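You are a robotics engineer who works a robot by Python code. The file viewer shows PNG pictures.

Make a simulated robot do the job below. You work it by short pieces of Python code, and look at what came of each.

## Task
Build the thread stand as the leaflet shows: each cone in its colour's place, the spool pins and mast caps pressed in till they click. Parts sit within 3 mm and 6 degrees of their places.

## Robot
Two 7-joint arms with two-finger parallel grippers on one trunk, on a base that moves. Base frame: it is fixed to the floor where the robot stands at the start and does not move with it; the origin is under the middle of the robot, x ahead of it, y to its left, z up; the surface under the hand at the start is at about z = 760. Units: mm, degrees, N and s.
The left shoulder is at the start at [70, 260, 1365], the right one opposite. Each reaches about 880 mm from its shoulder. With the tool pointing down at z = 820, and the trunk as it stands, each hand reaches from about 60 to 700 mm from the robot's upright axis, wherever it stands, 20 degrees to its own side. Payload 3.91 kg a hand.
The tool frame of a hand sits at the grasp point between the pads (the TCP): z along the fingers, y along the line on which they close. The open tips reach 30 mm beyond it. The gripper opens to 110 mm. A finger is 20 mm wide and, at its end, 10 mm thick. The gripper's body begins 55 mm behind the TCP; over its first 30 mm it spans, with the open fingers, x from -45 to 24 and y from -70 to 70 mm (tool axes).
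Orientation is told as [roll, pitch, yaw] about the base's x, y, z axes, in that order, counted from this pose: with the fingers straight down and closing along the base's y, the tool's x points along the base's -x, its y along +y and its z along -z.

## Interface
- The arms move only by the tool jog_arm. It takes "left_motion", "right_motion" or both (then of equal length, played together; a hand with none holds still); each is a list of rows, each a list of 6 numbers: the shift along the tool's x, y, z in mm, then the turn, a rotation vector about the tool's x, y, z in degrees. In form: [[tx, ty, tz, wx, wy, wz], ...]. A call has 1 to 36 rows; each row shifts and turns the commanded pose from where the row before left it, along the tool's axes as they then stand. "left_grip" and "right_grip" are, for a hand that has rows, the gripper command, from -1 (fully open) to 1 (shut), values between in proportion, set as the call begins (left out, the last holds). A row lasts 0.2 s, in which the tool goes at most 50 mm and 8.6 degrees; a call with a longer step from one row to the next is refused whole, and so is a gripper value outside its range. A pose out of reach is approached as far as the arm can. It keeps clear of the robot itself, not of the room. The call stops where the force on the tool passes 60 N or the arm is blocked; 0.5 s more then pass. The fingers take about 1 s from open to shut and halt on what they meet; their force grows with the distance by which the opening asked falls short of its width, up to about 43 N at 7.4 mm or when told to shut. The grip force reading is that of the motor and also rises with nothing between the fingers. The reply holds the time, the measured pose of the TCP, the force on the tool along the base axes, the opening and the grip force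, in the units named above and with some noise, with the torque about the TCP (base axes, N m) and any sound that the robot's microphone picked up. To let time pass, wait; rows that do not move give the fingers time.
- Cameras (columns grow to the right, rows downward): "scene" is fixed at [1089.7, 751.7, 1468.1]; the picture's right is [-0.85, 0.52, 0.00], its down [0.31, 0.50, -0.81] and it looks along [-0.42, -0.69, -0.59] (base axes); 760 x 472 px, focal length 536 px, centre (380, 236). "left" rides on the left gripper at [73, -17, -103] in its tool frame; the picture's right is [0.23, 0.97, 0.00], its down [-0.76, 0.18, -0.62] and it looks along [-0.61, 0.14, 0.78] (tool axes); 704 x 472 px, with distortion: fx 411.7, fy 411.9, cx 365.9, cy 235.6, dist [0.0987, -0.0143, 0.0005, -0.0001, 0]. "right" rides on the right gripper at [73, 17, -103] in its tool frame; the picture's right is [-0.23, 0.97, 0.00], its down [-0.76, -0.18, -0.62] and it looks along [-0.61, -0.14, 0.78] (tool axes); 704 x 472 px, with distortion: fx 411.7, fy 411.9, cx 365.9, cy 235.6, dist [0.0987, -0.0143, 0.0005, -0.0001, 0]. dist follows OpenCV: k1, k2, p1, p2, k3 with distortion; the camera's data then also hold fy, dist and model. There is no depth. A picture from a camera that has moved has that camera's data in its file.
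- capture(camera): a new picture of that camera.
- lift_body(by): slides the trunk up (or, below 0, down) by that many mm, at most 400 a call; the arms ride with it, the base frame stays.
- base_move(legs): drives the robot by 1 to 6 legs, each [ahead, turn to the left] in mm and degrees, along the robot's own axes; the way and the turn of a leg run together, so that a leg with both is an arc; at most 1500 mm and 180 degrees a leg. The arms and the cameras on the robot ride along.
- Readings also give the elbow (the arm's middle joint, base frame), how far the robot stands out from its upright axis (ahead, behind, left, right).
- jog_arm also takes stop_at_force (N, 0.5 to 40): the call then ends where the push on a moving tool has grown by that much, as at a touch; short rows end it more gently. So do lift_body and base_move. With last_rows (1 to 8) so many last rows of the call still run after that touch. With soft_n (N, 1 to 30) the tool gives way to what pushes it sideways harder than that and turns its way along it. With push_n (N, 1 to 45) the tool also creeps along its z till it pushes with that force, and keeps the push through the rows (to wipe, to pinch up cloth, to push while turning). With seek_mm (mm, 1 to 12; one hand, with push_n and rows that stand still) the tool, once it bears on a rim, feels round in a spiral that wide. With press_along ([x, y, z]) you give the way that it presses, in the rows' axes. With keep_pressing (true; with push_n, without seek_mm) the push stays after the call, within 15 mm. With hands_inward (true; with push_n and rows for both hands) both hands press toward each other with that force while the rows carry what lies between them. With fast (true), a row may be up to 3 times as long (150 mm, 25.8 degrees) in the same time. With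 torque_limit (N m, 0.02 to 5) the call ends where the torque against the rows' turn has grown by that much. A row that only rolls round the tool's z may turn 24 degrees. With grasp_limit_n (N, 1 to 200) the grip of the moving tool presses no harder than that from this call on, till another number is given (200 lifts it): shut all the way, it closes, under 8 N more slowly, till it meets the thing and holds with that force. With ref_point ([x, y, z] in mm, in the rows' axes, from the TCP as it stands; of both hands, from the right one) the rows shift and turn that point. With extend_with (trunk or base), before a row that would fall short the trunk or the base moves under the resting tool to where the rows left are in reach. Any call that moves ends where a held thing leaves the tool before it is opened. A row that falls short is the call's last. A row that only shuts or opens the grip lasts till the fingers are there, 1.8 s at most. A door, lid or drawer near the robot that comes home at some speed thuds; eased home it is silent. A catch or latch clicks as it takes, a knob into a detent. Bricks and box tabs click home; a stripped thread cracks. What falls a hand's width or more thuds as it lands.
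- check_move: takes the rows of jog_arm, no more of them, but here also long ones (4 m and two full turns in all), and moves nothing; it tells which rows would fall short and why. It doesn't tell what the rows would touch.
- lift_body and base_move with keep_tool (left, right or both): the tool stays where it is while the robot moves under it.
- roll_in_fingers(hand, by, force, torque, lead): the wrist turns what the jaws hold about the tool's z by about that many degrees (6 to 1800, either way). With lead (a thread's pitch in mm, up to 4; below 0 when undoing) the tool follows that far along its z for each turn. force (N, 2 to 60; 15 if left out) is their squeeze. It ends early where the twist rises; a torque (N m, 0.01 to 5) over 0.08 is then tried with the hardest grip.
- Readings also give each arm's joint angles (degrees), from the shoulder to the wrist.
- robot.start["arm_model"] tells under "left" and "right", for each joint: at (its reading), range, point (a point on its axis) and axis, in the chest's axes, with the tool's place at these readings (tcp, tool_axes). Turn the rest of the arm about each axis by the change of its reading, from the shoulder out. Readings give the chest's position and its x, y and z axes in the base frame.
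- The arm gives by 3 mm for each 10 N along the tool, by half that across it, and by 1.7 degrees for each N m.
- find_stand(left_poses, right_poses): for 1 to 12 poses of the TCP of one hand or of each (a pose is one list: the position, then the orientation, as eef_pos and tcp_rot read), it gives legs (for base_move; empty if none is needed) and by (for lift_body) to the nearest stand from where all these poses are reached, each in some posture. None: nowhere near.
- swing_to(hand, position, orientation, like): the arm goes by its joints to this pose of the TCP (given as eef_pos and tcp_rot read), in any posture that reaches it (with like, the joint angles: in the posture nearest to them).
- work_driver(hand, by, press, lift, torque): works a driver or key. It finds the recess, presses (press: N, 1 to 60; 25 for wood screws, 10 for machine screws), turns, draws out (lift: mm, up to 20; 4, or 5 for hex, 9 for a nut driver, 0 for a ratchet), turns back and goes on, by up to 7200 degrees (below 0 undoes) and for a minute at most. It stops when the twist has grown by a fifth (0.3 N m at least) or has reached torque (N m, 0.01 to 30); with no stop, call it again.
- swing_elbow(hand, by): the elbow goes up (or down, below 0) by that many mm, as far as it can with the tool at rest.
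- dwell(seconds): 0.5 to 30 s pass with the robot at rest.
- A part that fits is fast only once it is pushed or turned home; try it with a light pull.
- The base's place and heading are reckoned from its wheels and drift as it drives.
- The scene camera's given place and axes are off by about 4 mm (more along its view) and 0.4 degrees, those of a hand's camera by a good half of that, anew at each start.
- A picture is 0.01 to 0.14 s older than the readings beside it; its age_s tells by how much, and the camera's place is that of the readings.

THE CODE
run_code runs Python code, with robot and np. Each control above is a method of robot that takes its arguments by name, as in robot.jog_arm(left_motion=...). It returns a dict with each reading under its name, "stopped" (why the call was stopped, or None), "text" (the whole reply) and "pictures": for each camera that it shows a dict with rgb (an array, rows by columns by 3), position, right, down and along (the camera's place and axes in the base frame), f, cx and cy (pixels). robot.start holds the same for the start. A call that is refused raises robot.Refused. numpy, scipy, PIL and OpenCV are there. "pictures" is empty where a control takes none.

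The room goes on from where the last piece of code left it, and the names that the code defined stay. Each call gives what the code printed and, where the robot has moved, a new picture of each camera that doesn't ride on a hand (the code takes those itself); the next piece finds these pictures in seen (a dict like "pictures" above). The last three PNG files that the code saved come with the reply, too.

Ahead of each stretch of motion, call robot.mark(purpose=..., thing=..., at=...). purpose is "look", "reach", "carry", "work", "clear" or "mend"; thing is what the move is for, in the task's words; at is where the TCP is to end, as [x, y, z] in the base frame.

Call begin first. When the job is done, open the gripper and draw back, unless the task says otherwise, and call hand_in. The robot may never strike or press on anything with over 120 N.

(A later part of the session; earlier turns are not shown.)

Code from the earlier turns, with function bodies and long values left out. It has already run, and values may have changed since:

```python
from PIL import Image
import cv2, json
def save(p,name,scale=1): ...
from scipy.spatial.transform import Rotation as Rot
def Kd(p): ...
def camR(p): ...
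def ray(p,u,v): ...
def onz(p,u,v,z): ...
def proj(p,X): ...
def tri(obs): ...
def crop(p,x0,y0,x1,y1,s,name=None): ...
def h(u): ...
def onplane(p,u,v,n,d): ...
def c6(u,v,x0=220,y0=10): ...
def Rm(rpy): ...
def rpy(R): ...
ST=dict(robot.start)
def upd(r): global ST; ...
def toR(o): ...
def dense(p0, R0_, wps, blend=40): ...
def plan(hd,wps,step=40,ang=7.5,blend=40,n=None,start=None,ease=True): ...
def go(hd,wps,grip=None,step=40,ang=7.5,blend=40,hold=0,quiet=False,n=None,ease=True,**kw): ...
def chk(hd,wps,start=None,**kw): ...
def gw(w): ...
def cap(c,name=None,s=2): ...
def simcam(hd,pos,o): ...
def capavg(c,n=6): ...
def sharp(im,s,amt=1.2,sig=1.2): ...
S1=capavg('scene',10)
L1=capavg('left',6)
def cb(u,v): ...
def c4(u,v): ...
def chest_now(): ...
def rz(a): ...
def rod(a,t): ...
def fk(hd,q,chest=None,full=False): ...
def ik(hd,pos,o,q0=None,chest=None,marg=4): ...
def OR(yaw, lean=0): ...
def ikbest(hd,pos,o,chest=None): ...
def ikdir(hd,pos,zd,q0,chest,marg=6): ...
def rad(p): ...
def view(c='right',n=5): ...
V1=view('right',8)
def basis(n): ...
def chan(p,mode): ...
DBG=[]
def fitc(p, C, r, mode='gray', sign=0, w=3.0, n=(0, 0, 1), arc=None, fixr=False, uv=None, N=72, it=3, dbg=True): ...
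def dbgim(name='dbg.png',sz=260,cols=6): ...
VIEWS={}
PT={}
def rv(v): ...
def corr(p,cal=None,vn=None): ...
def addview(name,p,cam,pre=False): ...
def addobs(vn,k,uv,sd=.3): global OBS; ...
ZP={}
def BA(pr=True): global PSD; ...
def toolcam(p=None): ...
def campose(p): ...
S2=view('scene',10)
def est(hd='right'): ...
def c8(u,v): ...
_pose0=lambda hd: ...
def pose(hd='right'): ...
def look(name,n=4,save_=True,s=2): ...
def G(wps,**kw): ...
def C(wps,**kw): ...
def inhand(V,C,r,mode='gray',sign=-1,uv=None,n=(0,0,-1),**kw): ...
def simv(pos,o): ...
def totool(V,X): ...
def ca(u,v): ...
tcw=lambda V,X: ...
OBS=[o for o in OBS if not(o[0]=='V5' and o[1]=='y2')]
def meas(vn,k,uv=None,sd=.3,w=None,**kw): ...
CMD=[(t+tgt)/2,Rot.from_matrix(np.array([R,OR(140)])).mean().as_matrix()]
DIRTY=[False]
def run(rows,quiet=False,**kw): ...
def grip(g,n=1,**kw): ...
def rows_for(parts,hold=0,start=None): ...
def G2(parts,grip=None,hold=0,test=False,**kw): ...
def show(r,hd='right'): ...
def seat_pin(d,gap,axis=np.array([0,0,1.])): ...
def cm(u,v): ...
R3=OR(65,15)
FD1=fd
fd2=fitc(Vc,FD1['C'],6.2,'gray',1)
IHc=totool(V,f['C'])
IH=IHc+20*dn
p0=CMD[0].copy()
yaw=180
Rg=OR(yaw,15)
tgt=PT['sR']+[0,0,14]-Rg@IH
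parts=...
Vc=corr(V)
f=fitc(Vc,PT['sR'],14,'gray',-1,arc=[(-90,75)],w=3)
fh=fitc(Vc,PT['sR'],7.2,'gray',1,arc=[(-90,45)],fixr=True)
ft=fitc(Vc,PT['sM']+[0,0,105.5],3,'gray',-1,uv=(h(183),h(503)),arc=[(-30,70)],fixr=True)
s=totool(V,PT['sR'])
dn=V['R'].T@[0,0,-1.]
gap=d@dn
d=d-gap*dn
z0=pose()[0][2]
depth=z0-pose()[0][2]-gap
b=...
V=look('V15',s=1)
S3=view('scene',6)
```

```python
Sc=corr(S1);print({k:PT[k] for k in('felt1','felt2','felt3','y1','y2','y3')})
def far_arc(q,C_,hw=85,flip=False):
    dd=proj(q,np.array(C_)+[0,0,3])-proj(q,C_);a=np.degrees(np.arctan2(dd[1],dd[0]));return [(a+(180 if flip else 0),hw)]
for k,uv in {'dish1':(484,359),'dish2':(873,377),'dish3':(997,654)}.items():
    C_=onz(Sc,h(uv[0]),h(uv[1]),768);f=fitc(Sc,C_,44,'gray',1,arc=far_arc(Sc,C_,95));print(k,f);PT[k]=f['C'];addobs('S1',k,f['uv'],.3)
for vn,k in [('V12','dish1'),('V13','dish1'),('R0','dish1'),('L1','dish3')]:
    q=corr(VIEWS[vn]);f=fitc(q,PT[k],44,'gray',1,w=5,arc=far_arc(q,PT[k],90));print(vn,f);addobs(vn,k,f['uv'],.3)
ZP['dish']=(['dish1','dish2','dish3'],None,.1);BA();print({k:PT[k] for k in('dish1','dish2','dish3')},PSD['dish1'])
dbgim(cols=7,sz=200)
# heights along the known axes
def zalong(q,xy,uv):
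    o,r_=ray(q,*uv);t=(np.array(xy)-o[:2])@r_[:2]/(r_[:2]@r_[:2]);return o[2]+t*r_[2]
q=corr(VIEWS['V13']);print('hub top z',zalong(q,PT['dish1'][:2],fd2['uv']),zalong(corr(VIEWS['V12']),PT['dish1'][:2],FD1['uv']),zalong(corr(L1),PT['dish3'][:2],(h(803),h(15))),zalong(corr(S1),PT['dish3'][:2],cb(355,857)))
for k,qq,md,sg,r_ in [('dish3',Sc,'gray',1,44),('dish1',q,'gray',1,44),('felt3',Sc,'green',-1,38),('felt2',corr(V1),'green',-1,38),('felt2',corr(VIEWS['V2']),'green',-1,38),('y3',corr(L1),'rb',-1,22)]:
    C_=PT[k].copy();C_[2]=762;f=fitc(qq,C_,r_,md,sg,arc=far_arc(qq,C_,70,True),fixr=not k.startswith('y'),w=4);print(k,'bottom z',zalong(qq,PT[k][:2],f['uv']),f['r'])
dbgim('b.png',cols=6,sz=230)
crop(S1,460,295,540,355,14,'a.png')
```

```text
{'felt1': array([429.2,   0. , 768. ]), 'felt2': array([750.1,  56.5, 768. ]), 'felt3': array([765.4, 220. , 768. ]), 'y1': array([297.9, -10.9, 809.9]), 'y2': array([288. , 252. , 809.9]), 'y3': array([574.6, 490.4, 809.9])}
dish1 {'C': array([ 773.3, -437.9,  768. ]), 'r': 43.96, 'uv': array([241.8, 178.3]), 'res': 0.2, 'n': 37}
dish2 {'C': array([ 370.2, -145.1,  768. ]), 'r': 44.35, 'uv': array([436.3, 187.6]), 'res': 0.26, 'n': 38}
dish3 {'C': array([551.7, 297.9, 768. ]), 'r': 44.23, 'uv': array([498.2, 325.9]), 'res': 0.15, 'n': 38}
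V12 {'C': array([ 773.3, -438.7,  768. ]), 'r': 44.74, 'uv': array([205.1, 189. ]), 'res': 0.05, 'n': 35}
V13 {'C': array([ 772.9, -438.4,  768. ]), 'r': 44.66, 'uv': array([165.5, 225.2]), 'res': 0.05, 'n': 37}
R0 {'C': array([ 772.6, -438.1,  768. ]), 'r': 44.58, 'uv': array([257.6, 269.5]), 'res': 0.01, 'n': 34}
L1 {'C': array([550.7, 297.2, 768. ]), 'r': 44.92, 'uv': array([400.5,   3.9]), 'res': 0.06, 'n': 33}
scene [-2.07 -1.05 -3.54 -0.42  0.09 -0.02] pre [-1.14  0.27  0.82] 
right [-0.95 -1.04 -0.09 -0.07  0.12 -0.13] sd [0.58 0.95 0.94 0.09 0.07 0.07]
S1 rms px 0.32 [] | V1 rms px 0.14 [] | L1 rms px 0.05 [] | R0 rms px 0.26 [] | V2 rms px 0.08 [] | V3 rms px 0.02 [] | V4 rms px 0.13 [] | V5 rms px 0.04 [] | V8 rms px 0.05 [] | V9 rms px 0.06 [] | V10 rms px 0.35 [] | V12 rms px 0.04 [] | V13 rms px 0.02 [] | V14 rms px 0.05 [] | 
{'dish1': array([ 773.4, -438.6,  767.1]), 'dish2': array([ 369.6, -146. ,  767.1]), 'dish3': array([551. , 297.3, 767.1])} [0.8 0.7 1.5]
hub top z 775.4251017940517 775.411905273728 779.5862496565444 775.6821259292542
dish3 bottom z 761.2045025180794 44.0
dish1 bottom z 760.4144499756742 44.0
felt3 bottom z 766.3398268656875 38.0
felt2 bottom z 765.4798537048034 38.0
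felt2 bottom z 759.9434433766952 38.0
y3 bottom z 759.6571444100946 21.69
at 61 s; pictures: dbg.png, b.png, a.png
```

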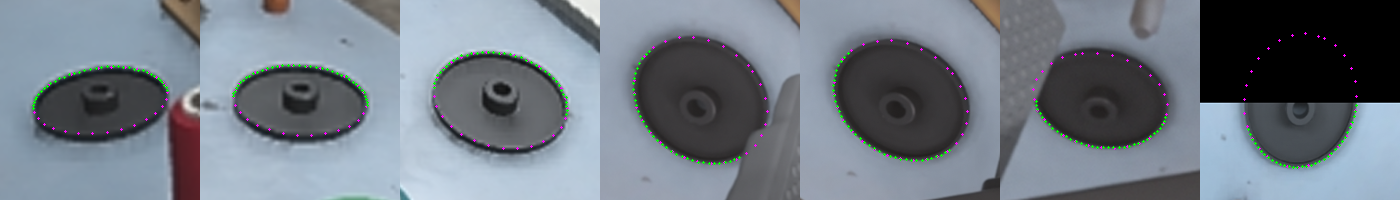

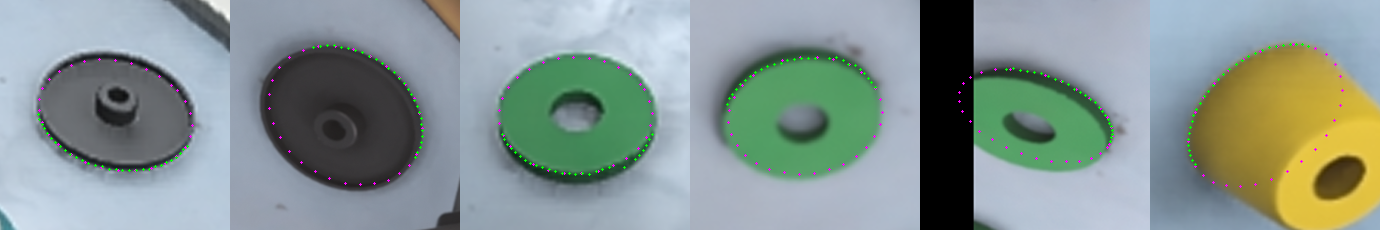

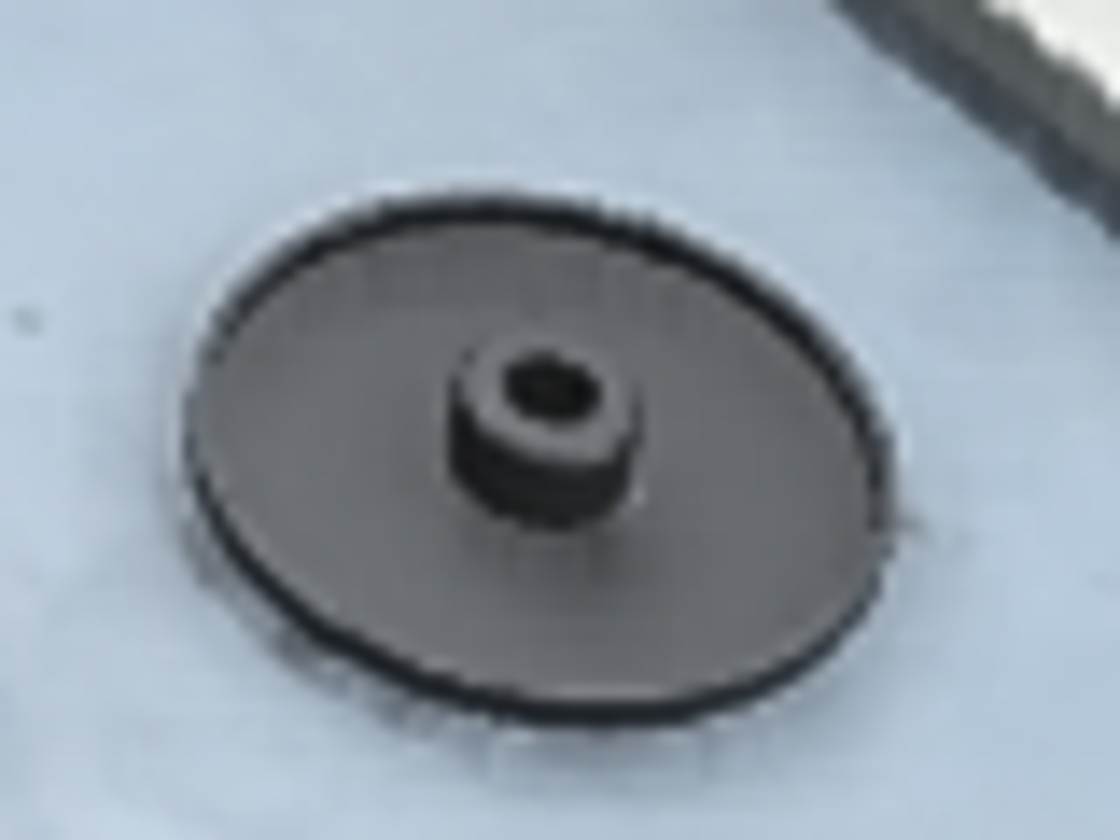

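```python
robot.mark(purpose='clear',thing='spool pin',at=[399,183,950])
grip(gw(45));p0=CMD[0].copy()
KC=np.array([-10,0,30.]);LEAN=27
def tcp_for(X,R,off=2.):
    # TCP that puts the fingers' low corner at the height of X, with X `off` mm inside the pads
    hx=R[:,0].copy();hx[2]=0;hx/=np.linalg.norm(hx);return np.array(X,float)-off*hx-R@KC
Rd=OR(210,LEAN);g=tcp_for(np.r_[PT['dish3'][:2],765.5],Rd);tgt=g+[0,0,32]
robot.mark(purpose='reach',thing='dish',at=[float(x) for x in g])
parts=[([(p0+[0,0,68],None),(np.r_[tgt[:2]-[25,18],950],OR(205,25)),(tgt,Rd)],dict(blend=[25,70],step=40))]
G2(parts,hold=2)
V=look('V16');Vc=corr(V);print(V['tcp'],tgt,ST['right_joint angles'],ST['right_elbow'])
```

```text
t 62.4 [398.5, 182.6, 887.6] [0.3, 14.9, 180.1] F [-1.2, -0.1, 0.5] M [-0.01, 0.0, 0.02] w 44.6 gf 0.0 stop  
t 65.0 [547.4, 297.8, 828.7] [0.1, 27.1, -149.9] F [0.1, -0.2, 0.9] M [-0.03, 0.03, 0.05] w 44.6 gf 0.1 stop  
[548.1 297.2 829.4] [545.2 294.  828.8] [71.7, 17.0, -124.4, 81.2, -45.1, -38.6, -7.3] [559.6, 96.4, 1234.5]
at 65 s; pictures: scene, r.png
```

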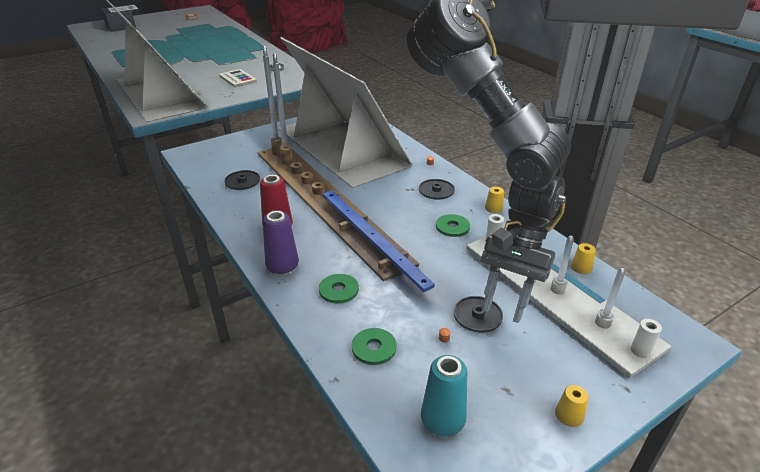

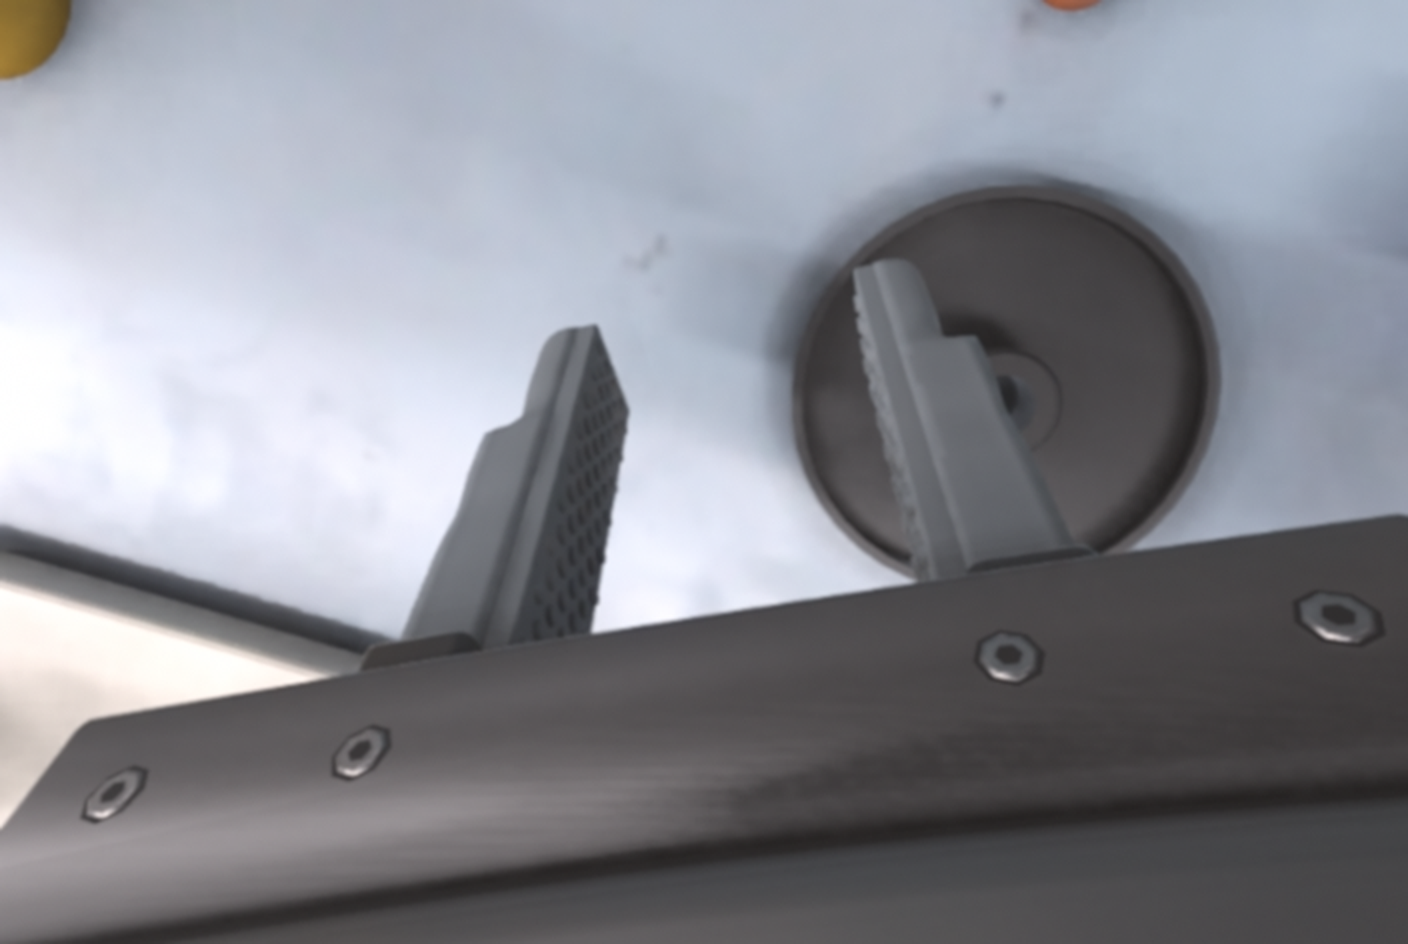

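```python
S4=view('scene',6);S4['pre']=True;S4c=corr(S4)
f=fitc(Vc,PT['dish3'],44.6,'gray',1,uv=(h(1008),h(395)),w=6,arc=[(-90,110)]);print(f,f['C']-PT['dish3'])
C_=f['C'];fs=fitc(S4c,C_,44,'gray',1,arc=[(-130,60)]);print(fs)
fh=fitc(Vc,C_+[0,0,8.4],11.7,'gray',0,arc=[(-20,70)]);print(fh)
dbgim()
d=np.abs(S4['rgb'].astype(int)-S2['rgb'].astype(int)).max(2)
Image.fromarray(np.clip(d*4,0,255).astype(np.uint8)).resize((1140,708)).save('a.png')
OBS=[o for o in OBS if o[1]!='dish3' or o[0] in('S1','L1')]
D3=f['C'].copy()
```

```text
{'C': array([563. , 246.4, 767.1]), 'r': 46.66, 'uv': array([502. , 201.9]), 'res': 0.19, 'n': 23} [ 12. -51.   0.]
{'C': array([560.7, 254.2, 767.1]), 'r': 46.37, 'uv': array([478.7, 313.1]), 'res': 0.28, 'n': 24}
{'C': array([559.7, 249. , 775.5]), 'r': 14.11, 'uv': array([497.2, 209.8]), 'res': 0.12, 'n': 16}
at 65 s; pictures: dbg.png, a.png
```

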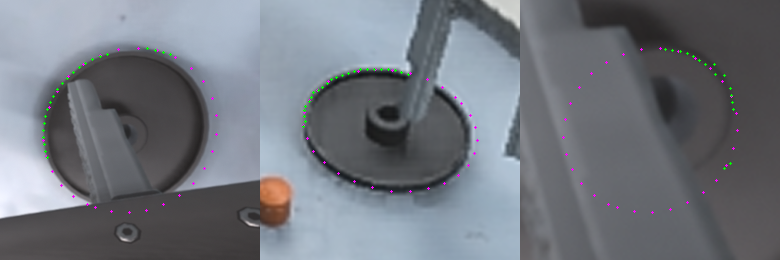

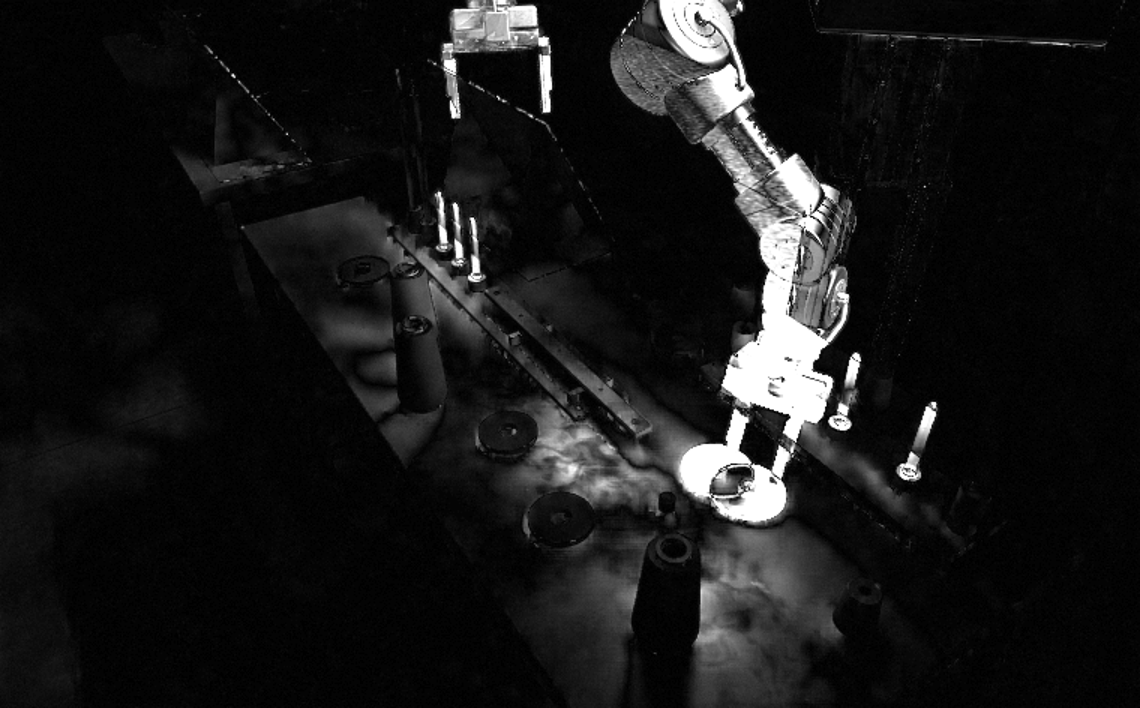

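```python
def circ3(q,uvs,z):
    X=np.array([onz(q,u,v,z) for u,v in uvs])[:,:2];s=np.linalg.lstsq(np.c_[2*X,np.ones(len(X))],(X**2).sum(1),rcond=None)[0]
    return np.r_[s[:2],z],np.sqrt(s[2]+s[:2]@s[:2])
C_,r_=circ3(Vc,[(h(u),h(v)) for u,v in [(793,395),(1222,375),(1020,185),(915,578),(1140,538),(1160,238),(850,268)]],767.1);print(C_,r_)
f=fitc(Vc,C_,r_,'gray',1,w=2.5,arc=[(-10,70),(160,50)]);print(f)
fs=fitc(S4c,f['C'],44,'gray',1,arc=[(-130,50),(-10,20)],w=2);print(fs)
fh=fitc(Vc,f['C']+[0,0,8.4],11.7,'gray',-1,arc=[(-10,60)],w=2);print(fh);dbgim()
V2_=view('right',2);print(np.abs(V2_['rgb'].astype(int)-V['rgb']).mean())
D3=f['C'].copy()
```

```text
[563.2 248.1 767.1] 44.305897062251304
{'C': array([563. , 248.5, 767.1]), 'r': 44.7, 'uv': array([497.2, 200.3]), 'res': 0.04, 'n': 44}
{'C': array([560.5, 251.9, 767.1]), 'r': 44.39, 'uv': array([478. , 312.3]), 'res': 0.32, 'n': 26}
None
4.194960395801233
at 65 s; pictures: dbg.png
```

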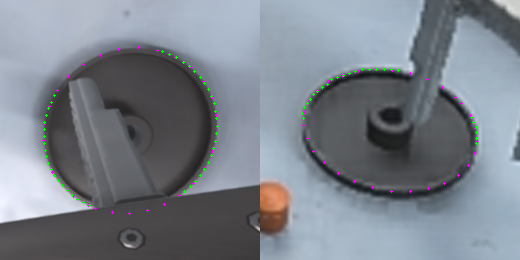

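```python
V=look('V16',s=1);Vc=corr(V);S4=view('scene',6);S4['pre']=True;S4c=corr(S4)
f=fitc(Vc,D3,44.6,'gray',1,w=8,arc=[(-10,70),(160,50)]);print(f,V['tcp'])
fs=fitc(S4c,f['C'],44,'gray',1,arc=[(-130,50),(-10,20)],w=3);print(fs);dbgim()
```

```text
{'C': array([563.1, 248.5, 767.1]), 'r': 44.69, 'uv': array([497.5, 200.2]), 'res': 0.04, 'n': 43} [548.1 297.2 829.4]
{'C': array([560.6, 252. , 767.1]), 'r': 44.44, 'uv': array([477.9, 312.3]), 'res': 0.26, 'n': 26}
at 65 s; pictures: r.png, dbg.png
```

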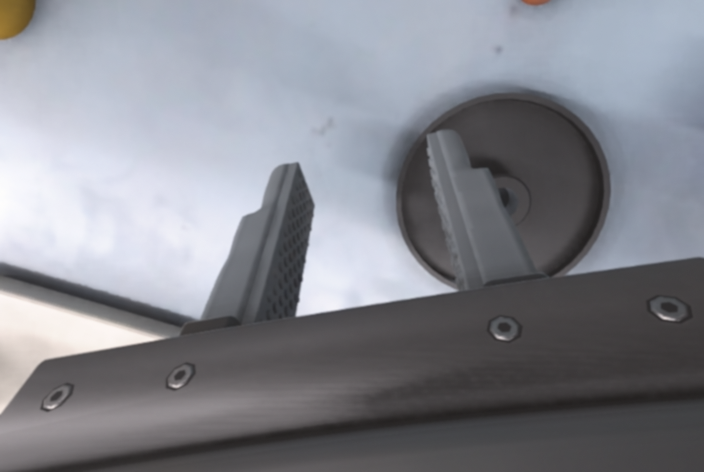

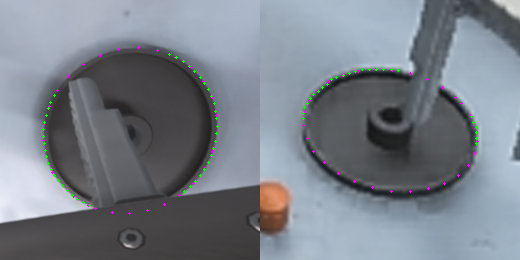

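```python
D3=f['C'].copy();g=tcp_for(np.r_[D3[:2],765.5],Rd)
robot.mark(purpose='reach',thing='dish',at=[float(x) for x in g])
G2([([(g+[0,0,32],Rd),(g+[0,0,20],Rd)],dict(blend=10,step=25))],hold=2)
V=look('V17');Vc=corr(V)
f=fitc(Vc,D3,44.6,'gray',1,w=8,arc=[(-90,110)]);print(f,V['tcp'],g)
fh=fitc(Vc,f['C']+[0,0,8.4],11.7,'gray',0,w=3);print(fh);fh2=fitc(Vc,f['C']+[0,0,8.4],6.3,'gray',0,w=3);print(fh2);dbgim()
```

```text
t 66.3 [556.2, 243.9, 817.2] [0.1, 27.1, -149.9] F [0.6, -0.4, 1.2] M [0.03, -0.02, -0.03] w 44.6 gf 0.1 stop  
{'C': array([562.9, 249.3, 767.1]), 'r': 44.36, 'uv': array([373.9, 180.2]), 'res': 0.18, 'n': 11} [556.  244.2 817.5] [557.2 245.1 796.8]
{'C': array([563.6, 248.9, 775.5]), 'r': 11.61, 'uv': array([373.6, 180.5]), 'res': 0.23, 'n': 48}
{'C': array([562.8, 248.9, 775.5]), 'r': 6.61, 'uv': array([372.9, 182.4]), 'res': 0.19, 'n': 41}
at 66 s; pictures: scene, r.png, dbg.png
```

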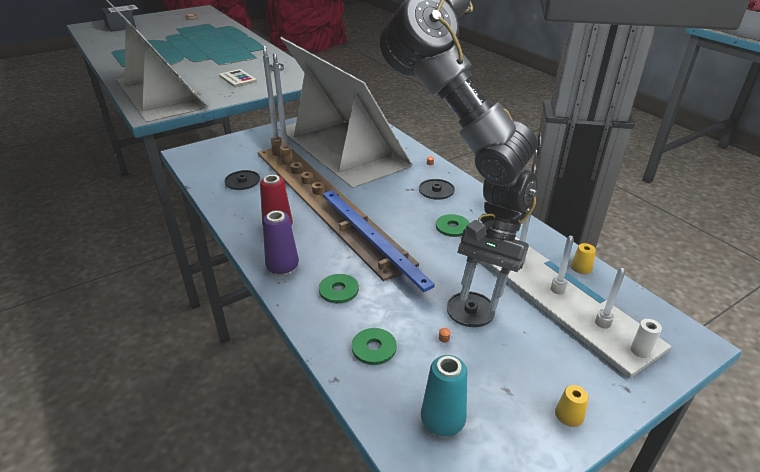

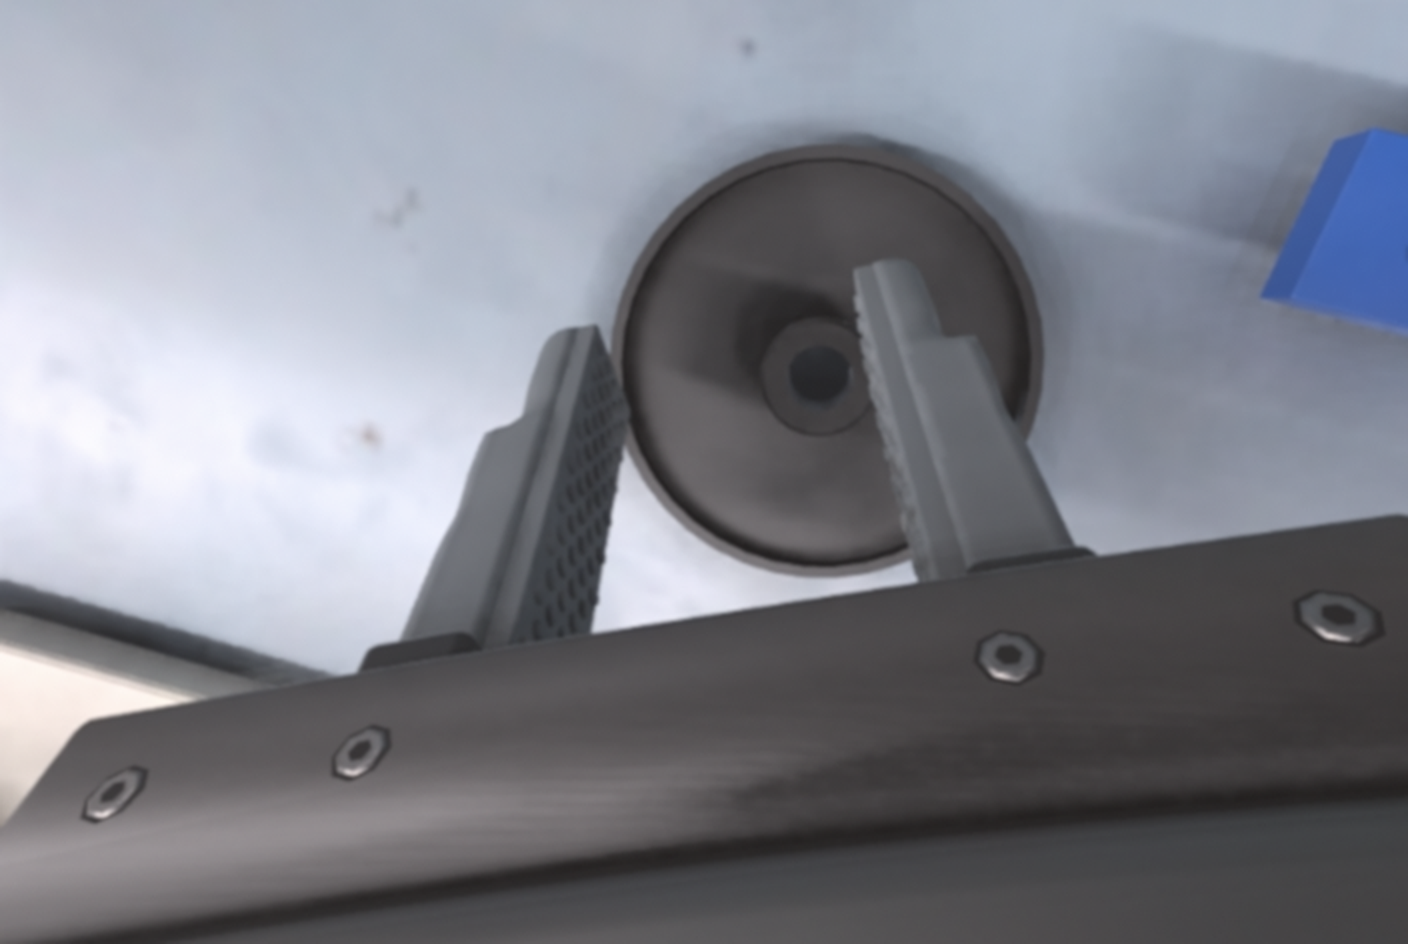

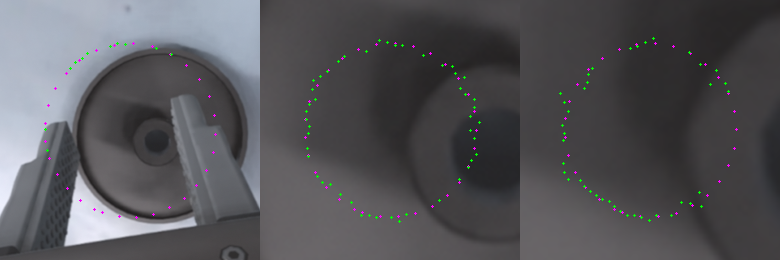

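```python
def hough_circ(q,C_,r,mode,sign,R_=40,n=(0,0,1),arc=None):
    # coarse search for a circle of known radius in its plane, then the fine fit
    a,b,n=basis(n);C_=np.array(C_,float);res=.5;m=int((R_+r+4)/res);g=(np.arange(-m,m+1))*res
    XX,YY=np.meshgrid(g,g);W=C_+XX[...,None]*a+YY[...,None]*b;U=proj(q,W.reshape(-1,3)).reshape(*XX.shape,2)
    I=cv2.remap(chan(q,mode).astype(np.float32),U[...,0].astype(np.float32),U[...,1].astype(np.float32),cv2.INTER_LINEAR,borderMode=cv2.BORDER_REPLICATE)
    I=cv2.GaussianBlur(I,(0,0),1.5);gx=cv2.Sobel(I,cv2.CV_32F,1,0);gy=cv2.Sobel(I,cv2.CV_32F,0,1);mg=np.hypot(gx,gy)+np.percentile(np.hypot(gx,gy),90)*.5+1e-6;gx/=mg;gy/=mg
    k=int((r+3)/res);kg=np.arange(-k,k+1)*res;KX,KY=np.meshgrid(kg,kg);rr=np.hypot(KX,KY)+1e-6;wt=np.exp(-(rr-r)**2/(2*.7**2))
    sc=sign*(cv2.filter2D(gx,-1,(wt*KX/rr).astype(np.float32))+cv2.filter2D(gy,-1,(wt*KY/rr).astype(np.float32)))/wt.sum()
    sc[np.hypot(XX,YY)>R_]=-9;i=np.unravel_index(sc.argmax(),sc.shape)
    f=fitc(q,W[i],r,mode,sign,w=2.5,n=n,arc=arc)
    if f: f['score']=round(float(sc[i]),2)
    return f
f=hough_circ(Vc,D3,44.6,'gray',1);print(f)
for i in range(3):
    r=upd(robot.dwell(seconds=0.7));V=look('V17',save_=False);Vc=corr(V);f2=hough_circ(Vc,f['C'],44.6,'gray',1);mv=np.linalg.norm(f2['C']-f['C']);print(f2,mv);f=f2
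    if mv<1:break
dbgim();D3=f['C'].copy()
```

```text
{'C': array([566.6, 233.9, 767.1]), 'r': 43.69, 'uv': array([411.1, 183.7]), 'res': 0.2, 'n': 53, 'score': 0.64}
{'C': array([566.5, 234.1, 767.1]), 'r': 43.69, 'uv': array([410.2, 183.6]), 'res': 0.19, 'n': 53, 'score': 0.63} 0.13600556799361627
at 67 s; pictures: scene, dbg.png
```

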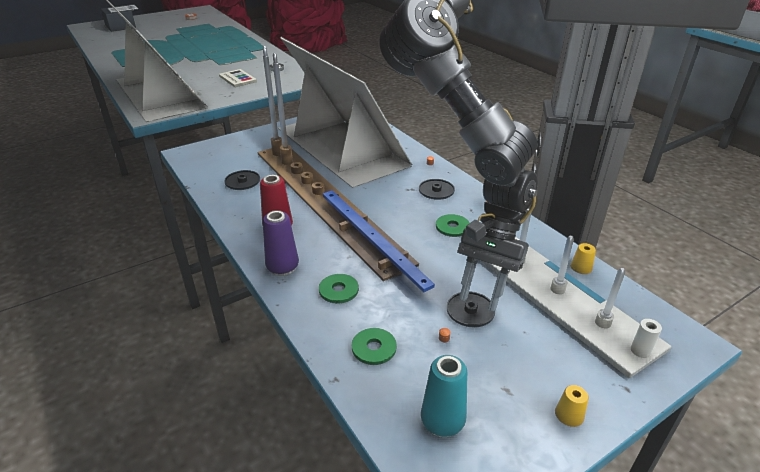

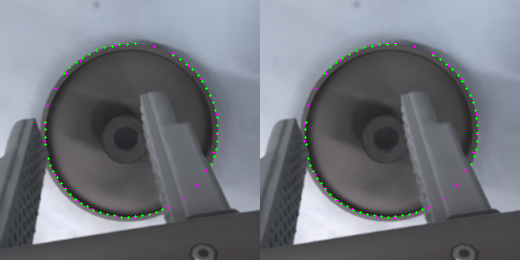

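```python
fh=fitc(Vc,D3+[0,0,8.4],6.3,'gray',1,w=4);print(fh);DBG.clear()
g=tcp_for(np.r_[D3[:2],765.5],Rd);d=g-V['tcp'];Rt=V['R'];print(d)
lat=Rt.T@np.r_[d[:2],0];dn=Rt.T@[0,0,-1.]
robot.mark(purpose='reach',thing='dish',at=[float(x) for x in g])
r=run([lat*.35+dn*1,lat*.35+dn*2,lat*.3+dn*3,dn*5,dn*4,dn*3]+[dn*1.5]*7+[-dn*1.5],stop_at_force=2.5,last_rows=1)
t,R=pose();print('corner z',(t+R@KC)[2])
V=look('V18');Vc=corr(V)
```

```text
{'C': array([565.9, 234.7, 775.5]), 'r': 5.77, 'uv': array([408.2, 186.4]), 'res': 0.16, 'n': 72}
[  4.7 -13.2 -20.8]
t 70.3 [561.4, 231.2, 796.1] [0.0, 27.1, -149.9] F [-0.3, 0.3, 0.3] M [-0.01, 0.02, -0.01] w 44.6 gf 0.0 stop  ['a touch in row 12; it went on from row 14']
corner z 765.0746500050643
at 70 s; pictures: scene, r.png
```

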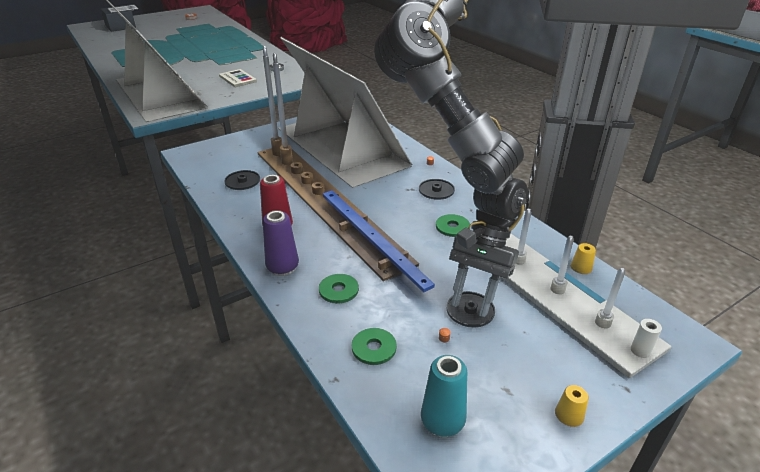

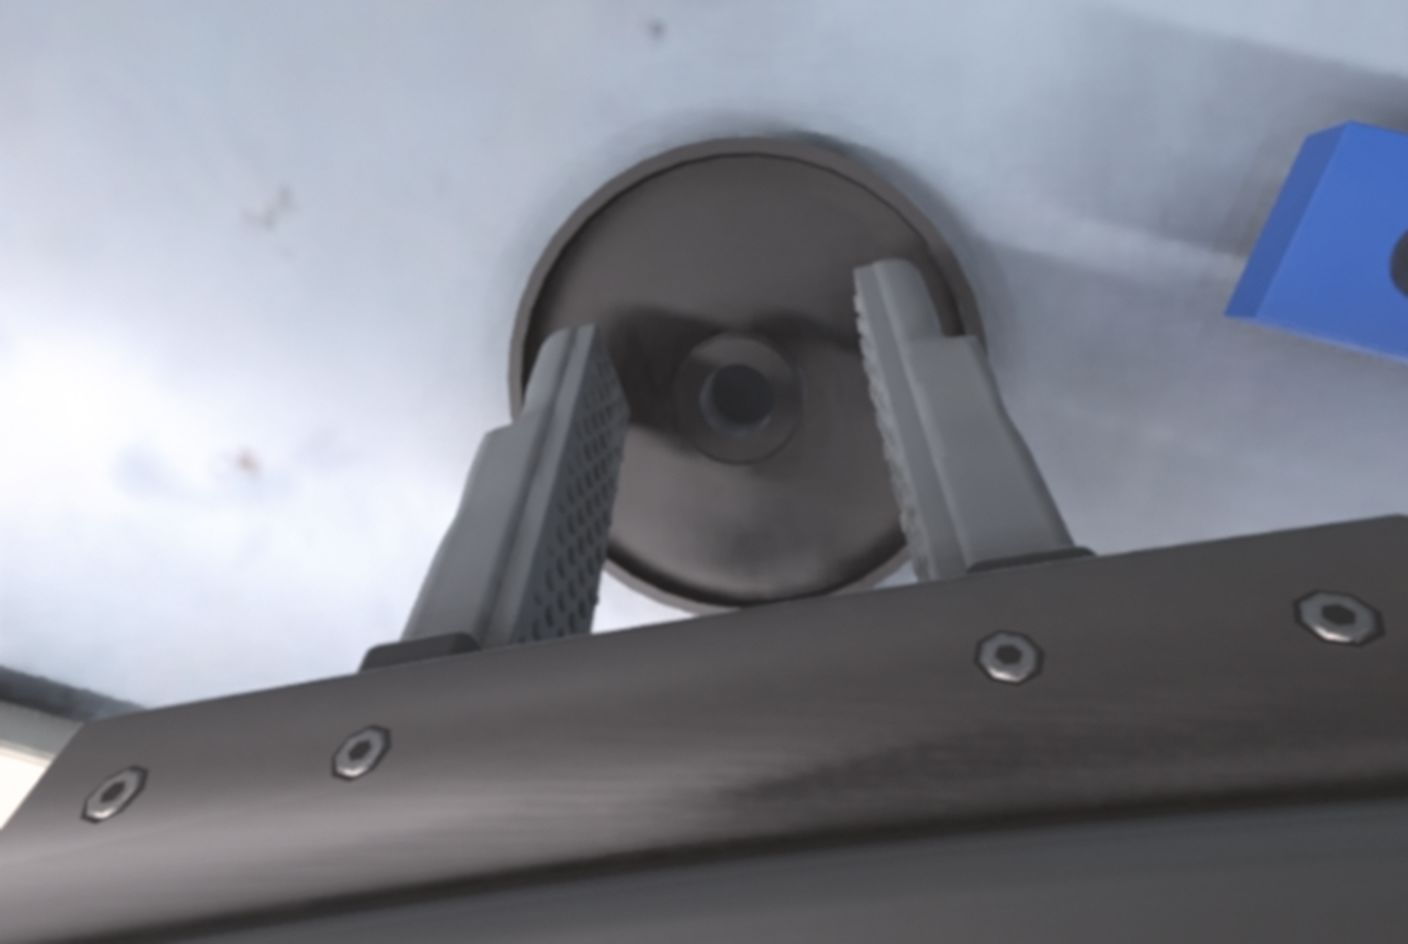

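```python
def run(rows,quiet=False,**kw):
    rows=[[float(x) for x in (list(q)+[0]*6)[:6]] for q in rows]
    r=upd(robot.jog_arm(right_motion=rows,**kw));p,R=CMD
    for q in rows:p=p+R@q[:3];R=R@rv(q[3:])
    t,Rm_=pose();F=np.array(r['right_ft_force']);contact=np.linalg.norm(F)>3.5
    if r['stopped'] or 'a touch' in r['text'] or 'push_n' in kw or 'soft_n' in kw or DIRTY[0]:
        p=t-F*np.array([.2,.2,.38])*contact
        DIRTY[0]=contact
        if np.degrees(Rot.from_matrix(R.T@Rm_).magnitude())>1.2 and not contact:R=Rm_
    elif not contact and len(rows)>2:
        p=p+.3*(t-p);R=R@Rot.from_rotvec(.25*Rot.from_matrix(R.T@Rm_).as_rotvec()).as_matrix()
    CMD[:]=[p,R]
    if not quiet:show(r)
    return r
CMD[0]=pose()[0]
def rel_corner(V,X):
    s=totool(V,X)-KC;R=V['R'];hx=R[:,0].copy();hx[2]=0;hx/=np.linalg.norm(hx);w=R@s;return np.array([w@hx,w@R[:,1],w[2]])
fh=fitc(Vc,D3+[0,0,8.4],11.8,'gray',0,w=3,uv=(h(738),h(398)));print(fh,rel_corner(V,fh['C']))
fr=fitc(Vc,D3,44.6,'gray',1,w=3,arc=[(-90,80),(120,15),(55,15)]);print(fr,rel_corner(V,fr['C']));dbgim()
```

```text
{'C': array([564.8, 234. , 775.5]), 'r': 11.86, 'uv': array([368.3, 199.8]), 'res': 0.07, 'n': 46} [-0.8 -1.4 10.4]
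{'C': array([566.4, 234.5, 767.1]), 'r': 43.82, 'uv': array([370.4, 192.6]), 'res': 0.18, 'n': 29} [ 0.8 -1.1  2. ]
at 70 s; pictures: dbg.png
```

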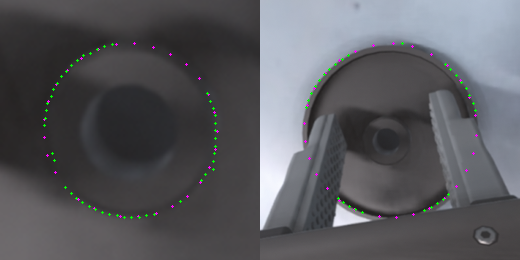

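```python
R=V['R'];hx=R[:,0].copy();hx[2]=0;hx/=np.linalg.norm(hx)
run([R.T@(-3*hx)+[0,-.8,0]],quiet=True)
grip(1,grasp_limit_n=30)
V=look('V19');Vc=corr(V)
dnT=V['R'].T@[0,0,-1.];print(V['tcp'],(V['tcp']+V['R']@KC)[2])
```

```text
t 72.2 [559.4, 229.4, 795.8] [0.0, 27.1, -150.0] F [-0.4, -0.5, -0.5] M [0.01, 0.02, 0.01] w 20.2 gf 28.7 stop  
[559.5 230.  796.3] 765.0392062189287
at 72 s; pictures: scene, r.png
```

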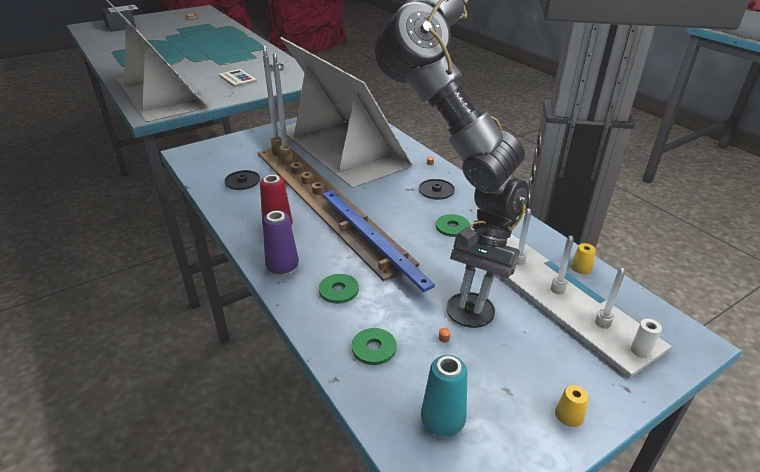

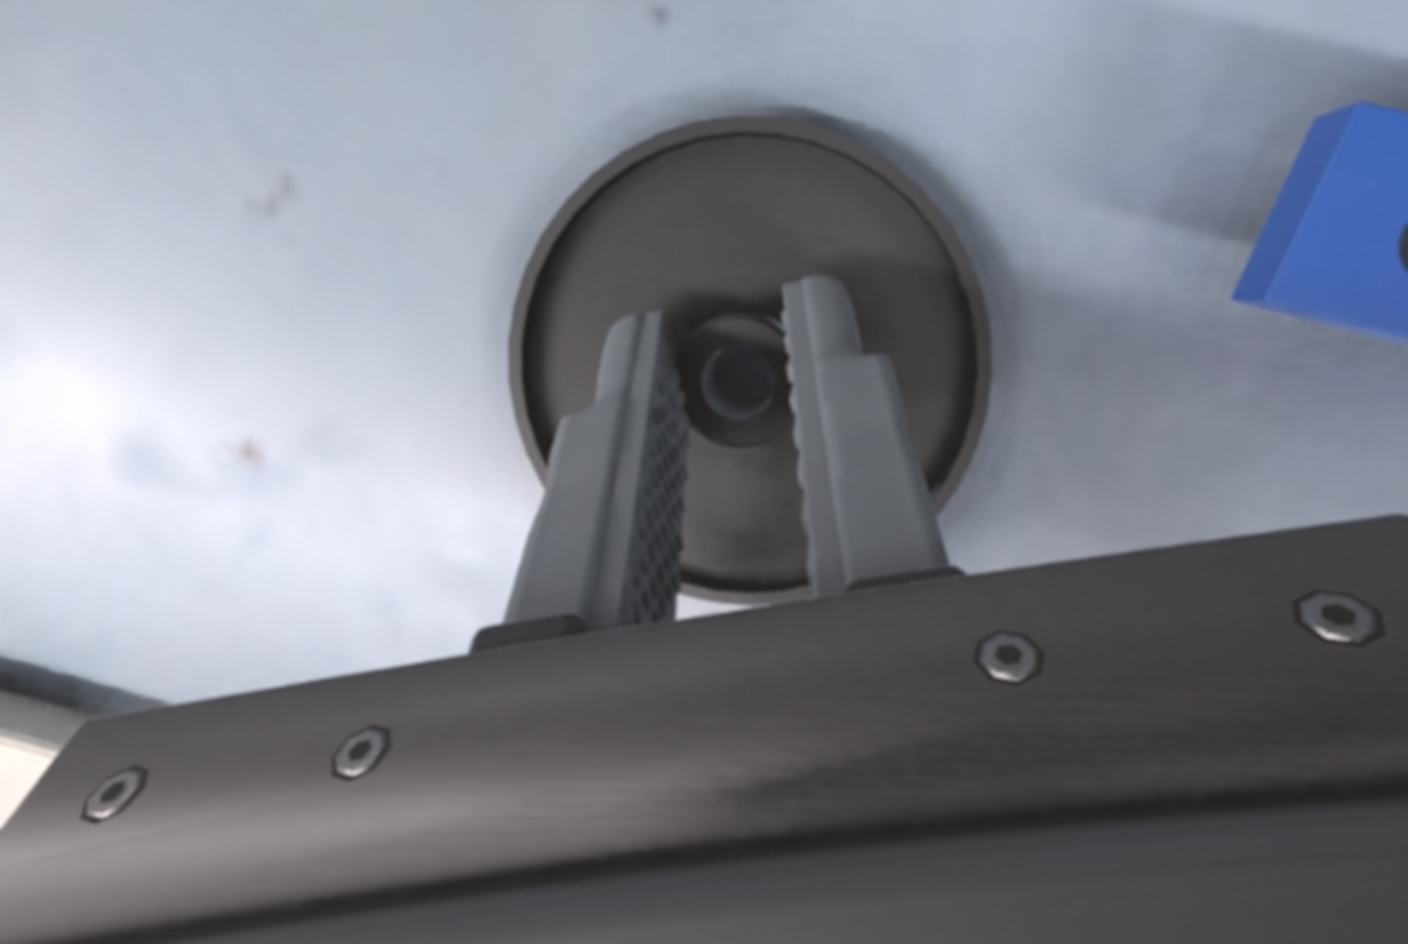

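```python
fh=fitc(Vc,D3+[0,0,8.4],6.3,'gray',0,w=3,uv=(h(738),h(381)));print(fh,rel_corner(V,fh['C']))
fr=fitc(Vc,D3,44.8,'gray',1,w=3,uv=(h(750),h(368)),arc=[(-90,110),(90,12)]);print(fr,rel_corner(V,fr['C']));dbgim('a.png')
IH=totool(V,np.r_[fr['C'][:2],760]);print(IH)
PINZ=900.
def place_pose(xy,z,R,IH): return np.r_[xy[:2],z]-R@IH
Rp=OR(198,LEAN);tgt=place_pose(PT['sL'],PINZ+14,Rp,IH);p0=CMD[0].copy()
robot.mark(purpose='carry',thing='dish',at=[float(x) for x in tgt-[0,0,114]])
parts=[([(p0+[0,0,20],None)],dict(step=20,ease=False)),([(p0+[-5,15,125],None),(tgt+[50,-35,35],Rp),(tgt+[0,0,25],Rp),(tgt,Rp)],dict(blend=[60,30,12],step=40))]
G2(parts,hold=2)
V=look('V20');Vc=corr(V);print(V['tcp'],tgt);S3=view('scene',6);crop(S3,560,200,680,330,7,'b.png')
```

```text
{'C': array([565.2, 234. , 775.5]), 'r': 6.67, 'uv': array([368.7, 190.9]), 'res': 0.03, 'n': 55} [ 2.3 -0.6 10.5]
{'C': array([567.9, 233. , 767.1]), 'r': 44.42, 'uv': array([375.8, 182.6]), 'res': 0.22, 'n': 22} [4.1 1.7 2.1]
[-8.7  1.7 36.3]
t 75.1 [380.2, 392.7, 949.3] [-0.1, 26.9, -161.7] F [-0.3, 0.6, -0.7] M [0.0, 0.0, -0.01] w 20.1 gf 28.4 stop  
[380.6 392.6 949.7] [382.5 391.  950.3]
at 75 s; pictures: scene, a.png, r.png, b.png
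```

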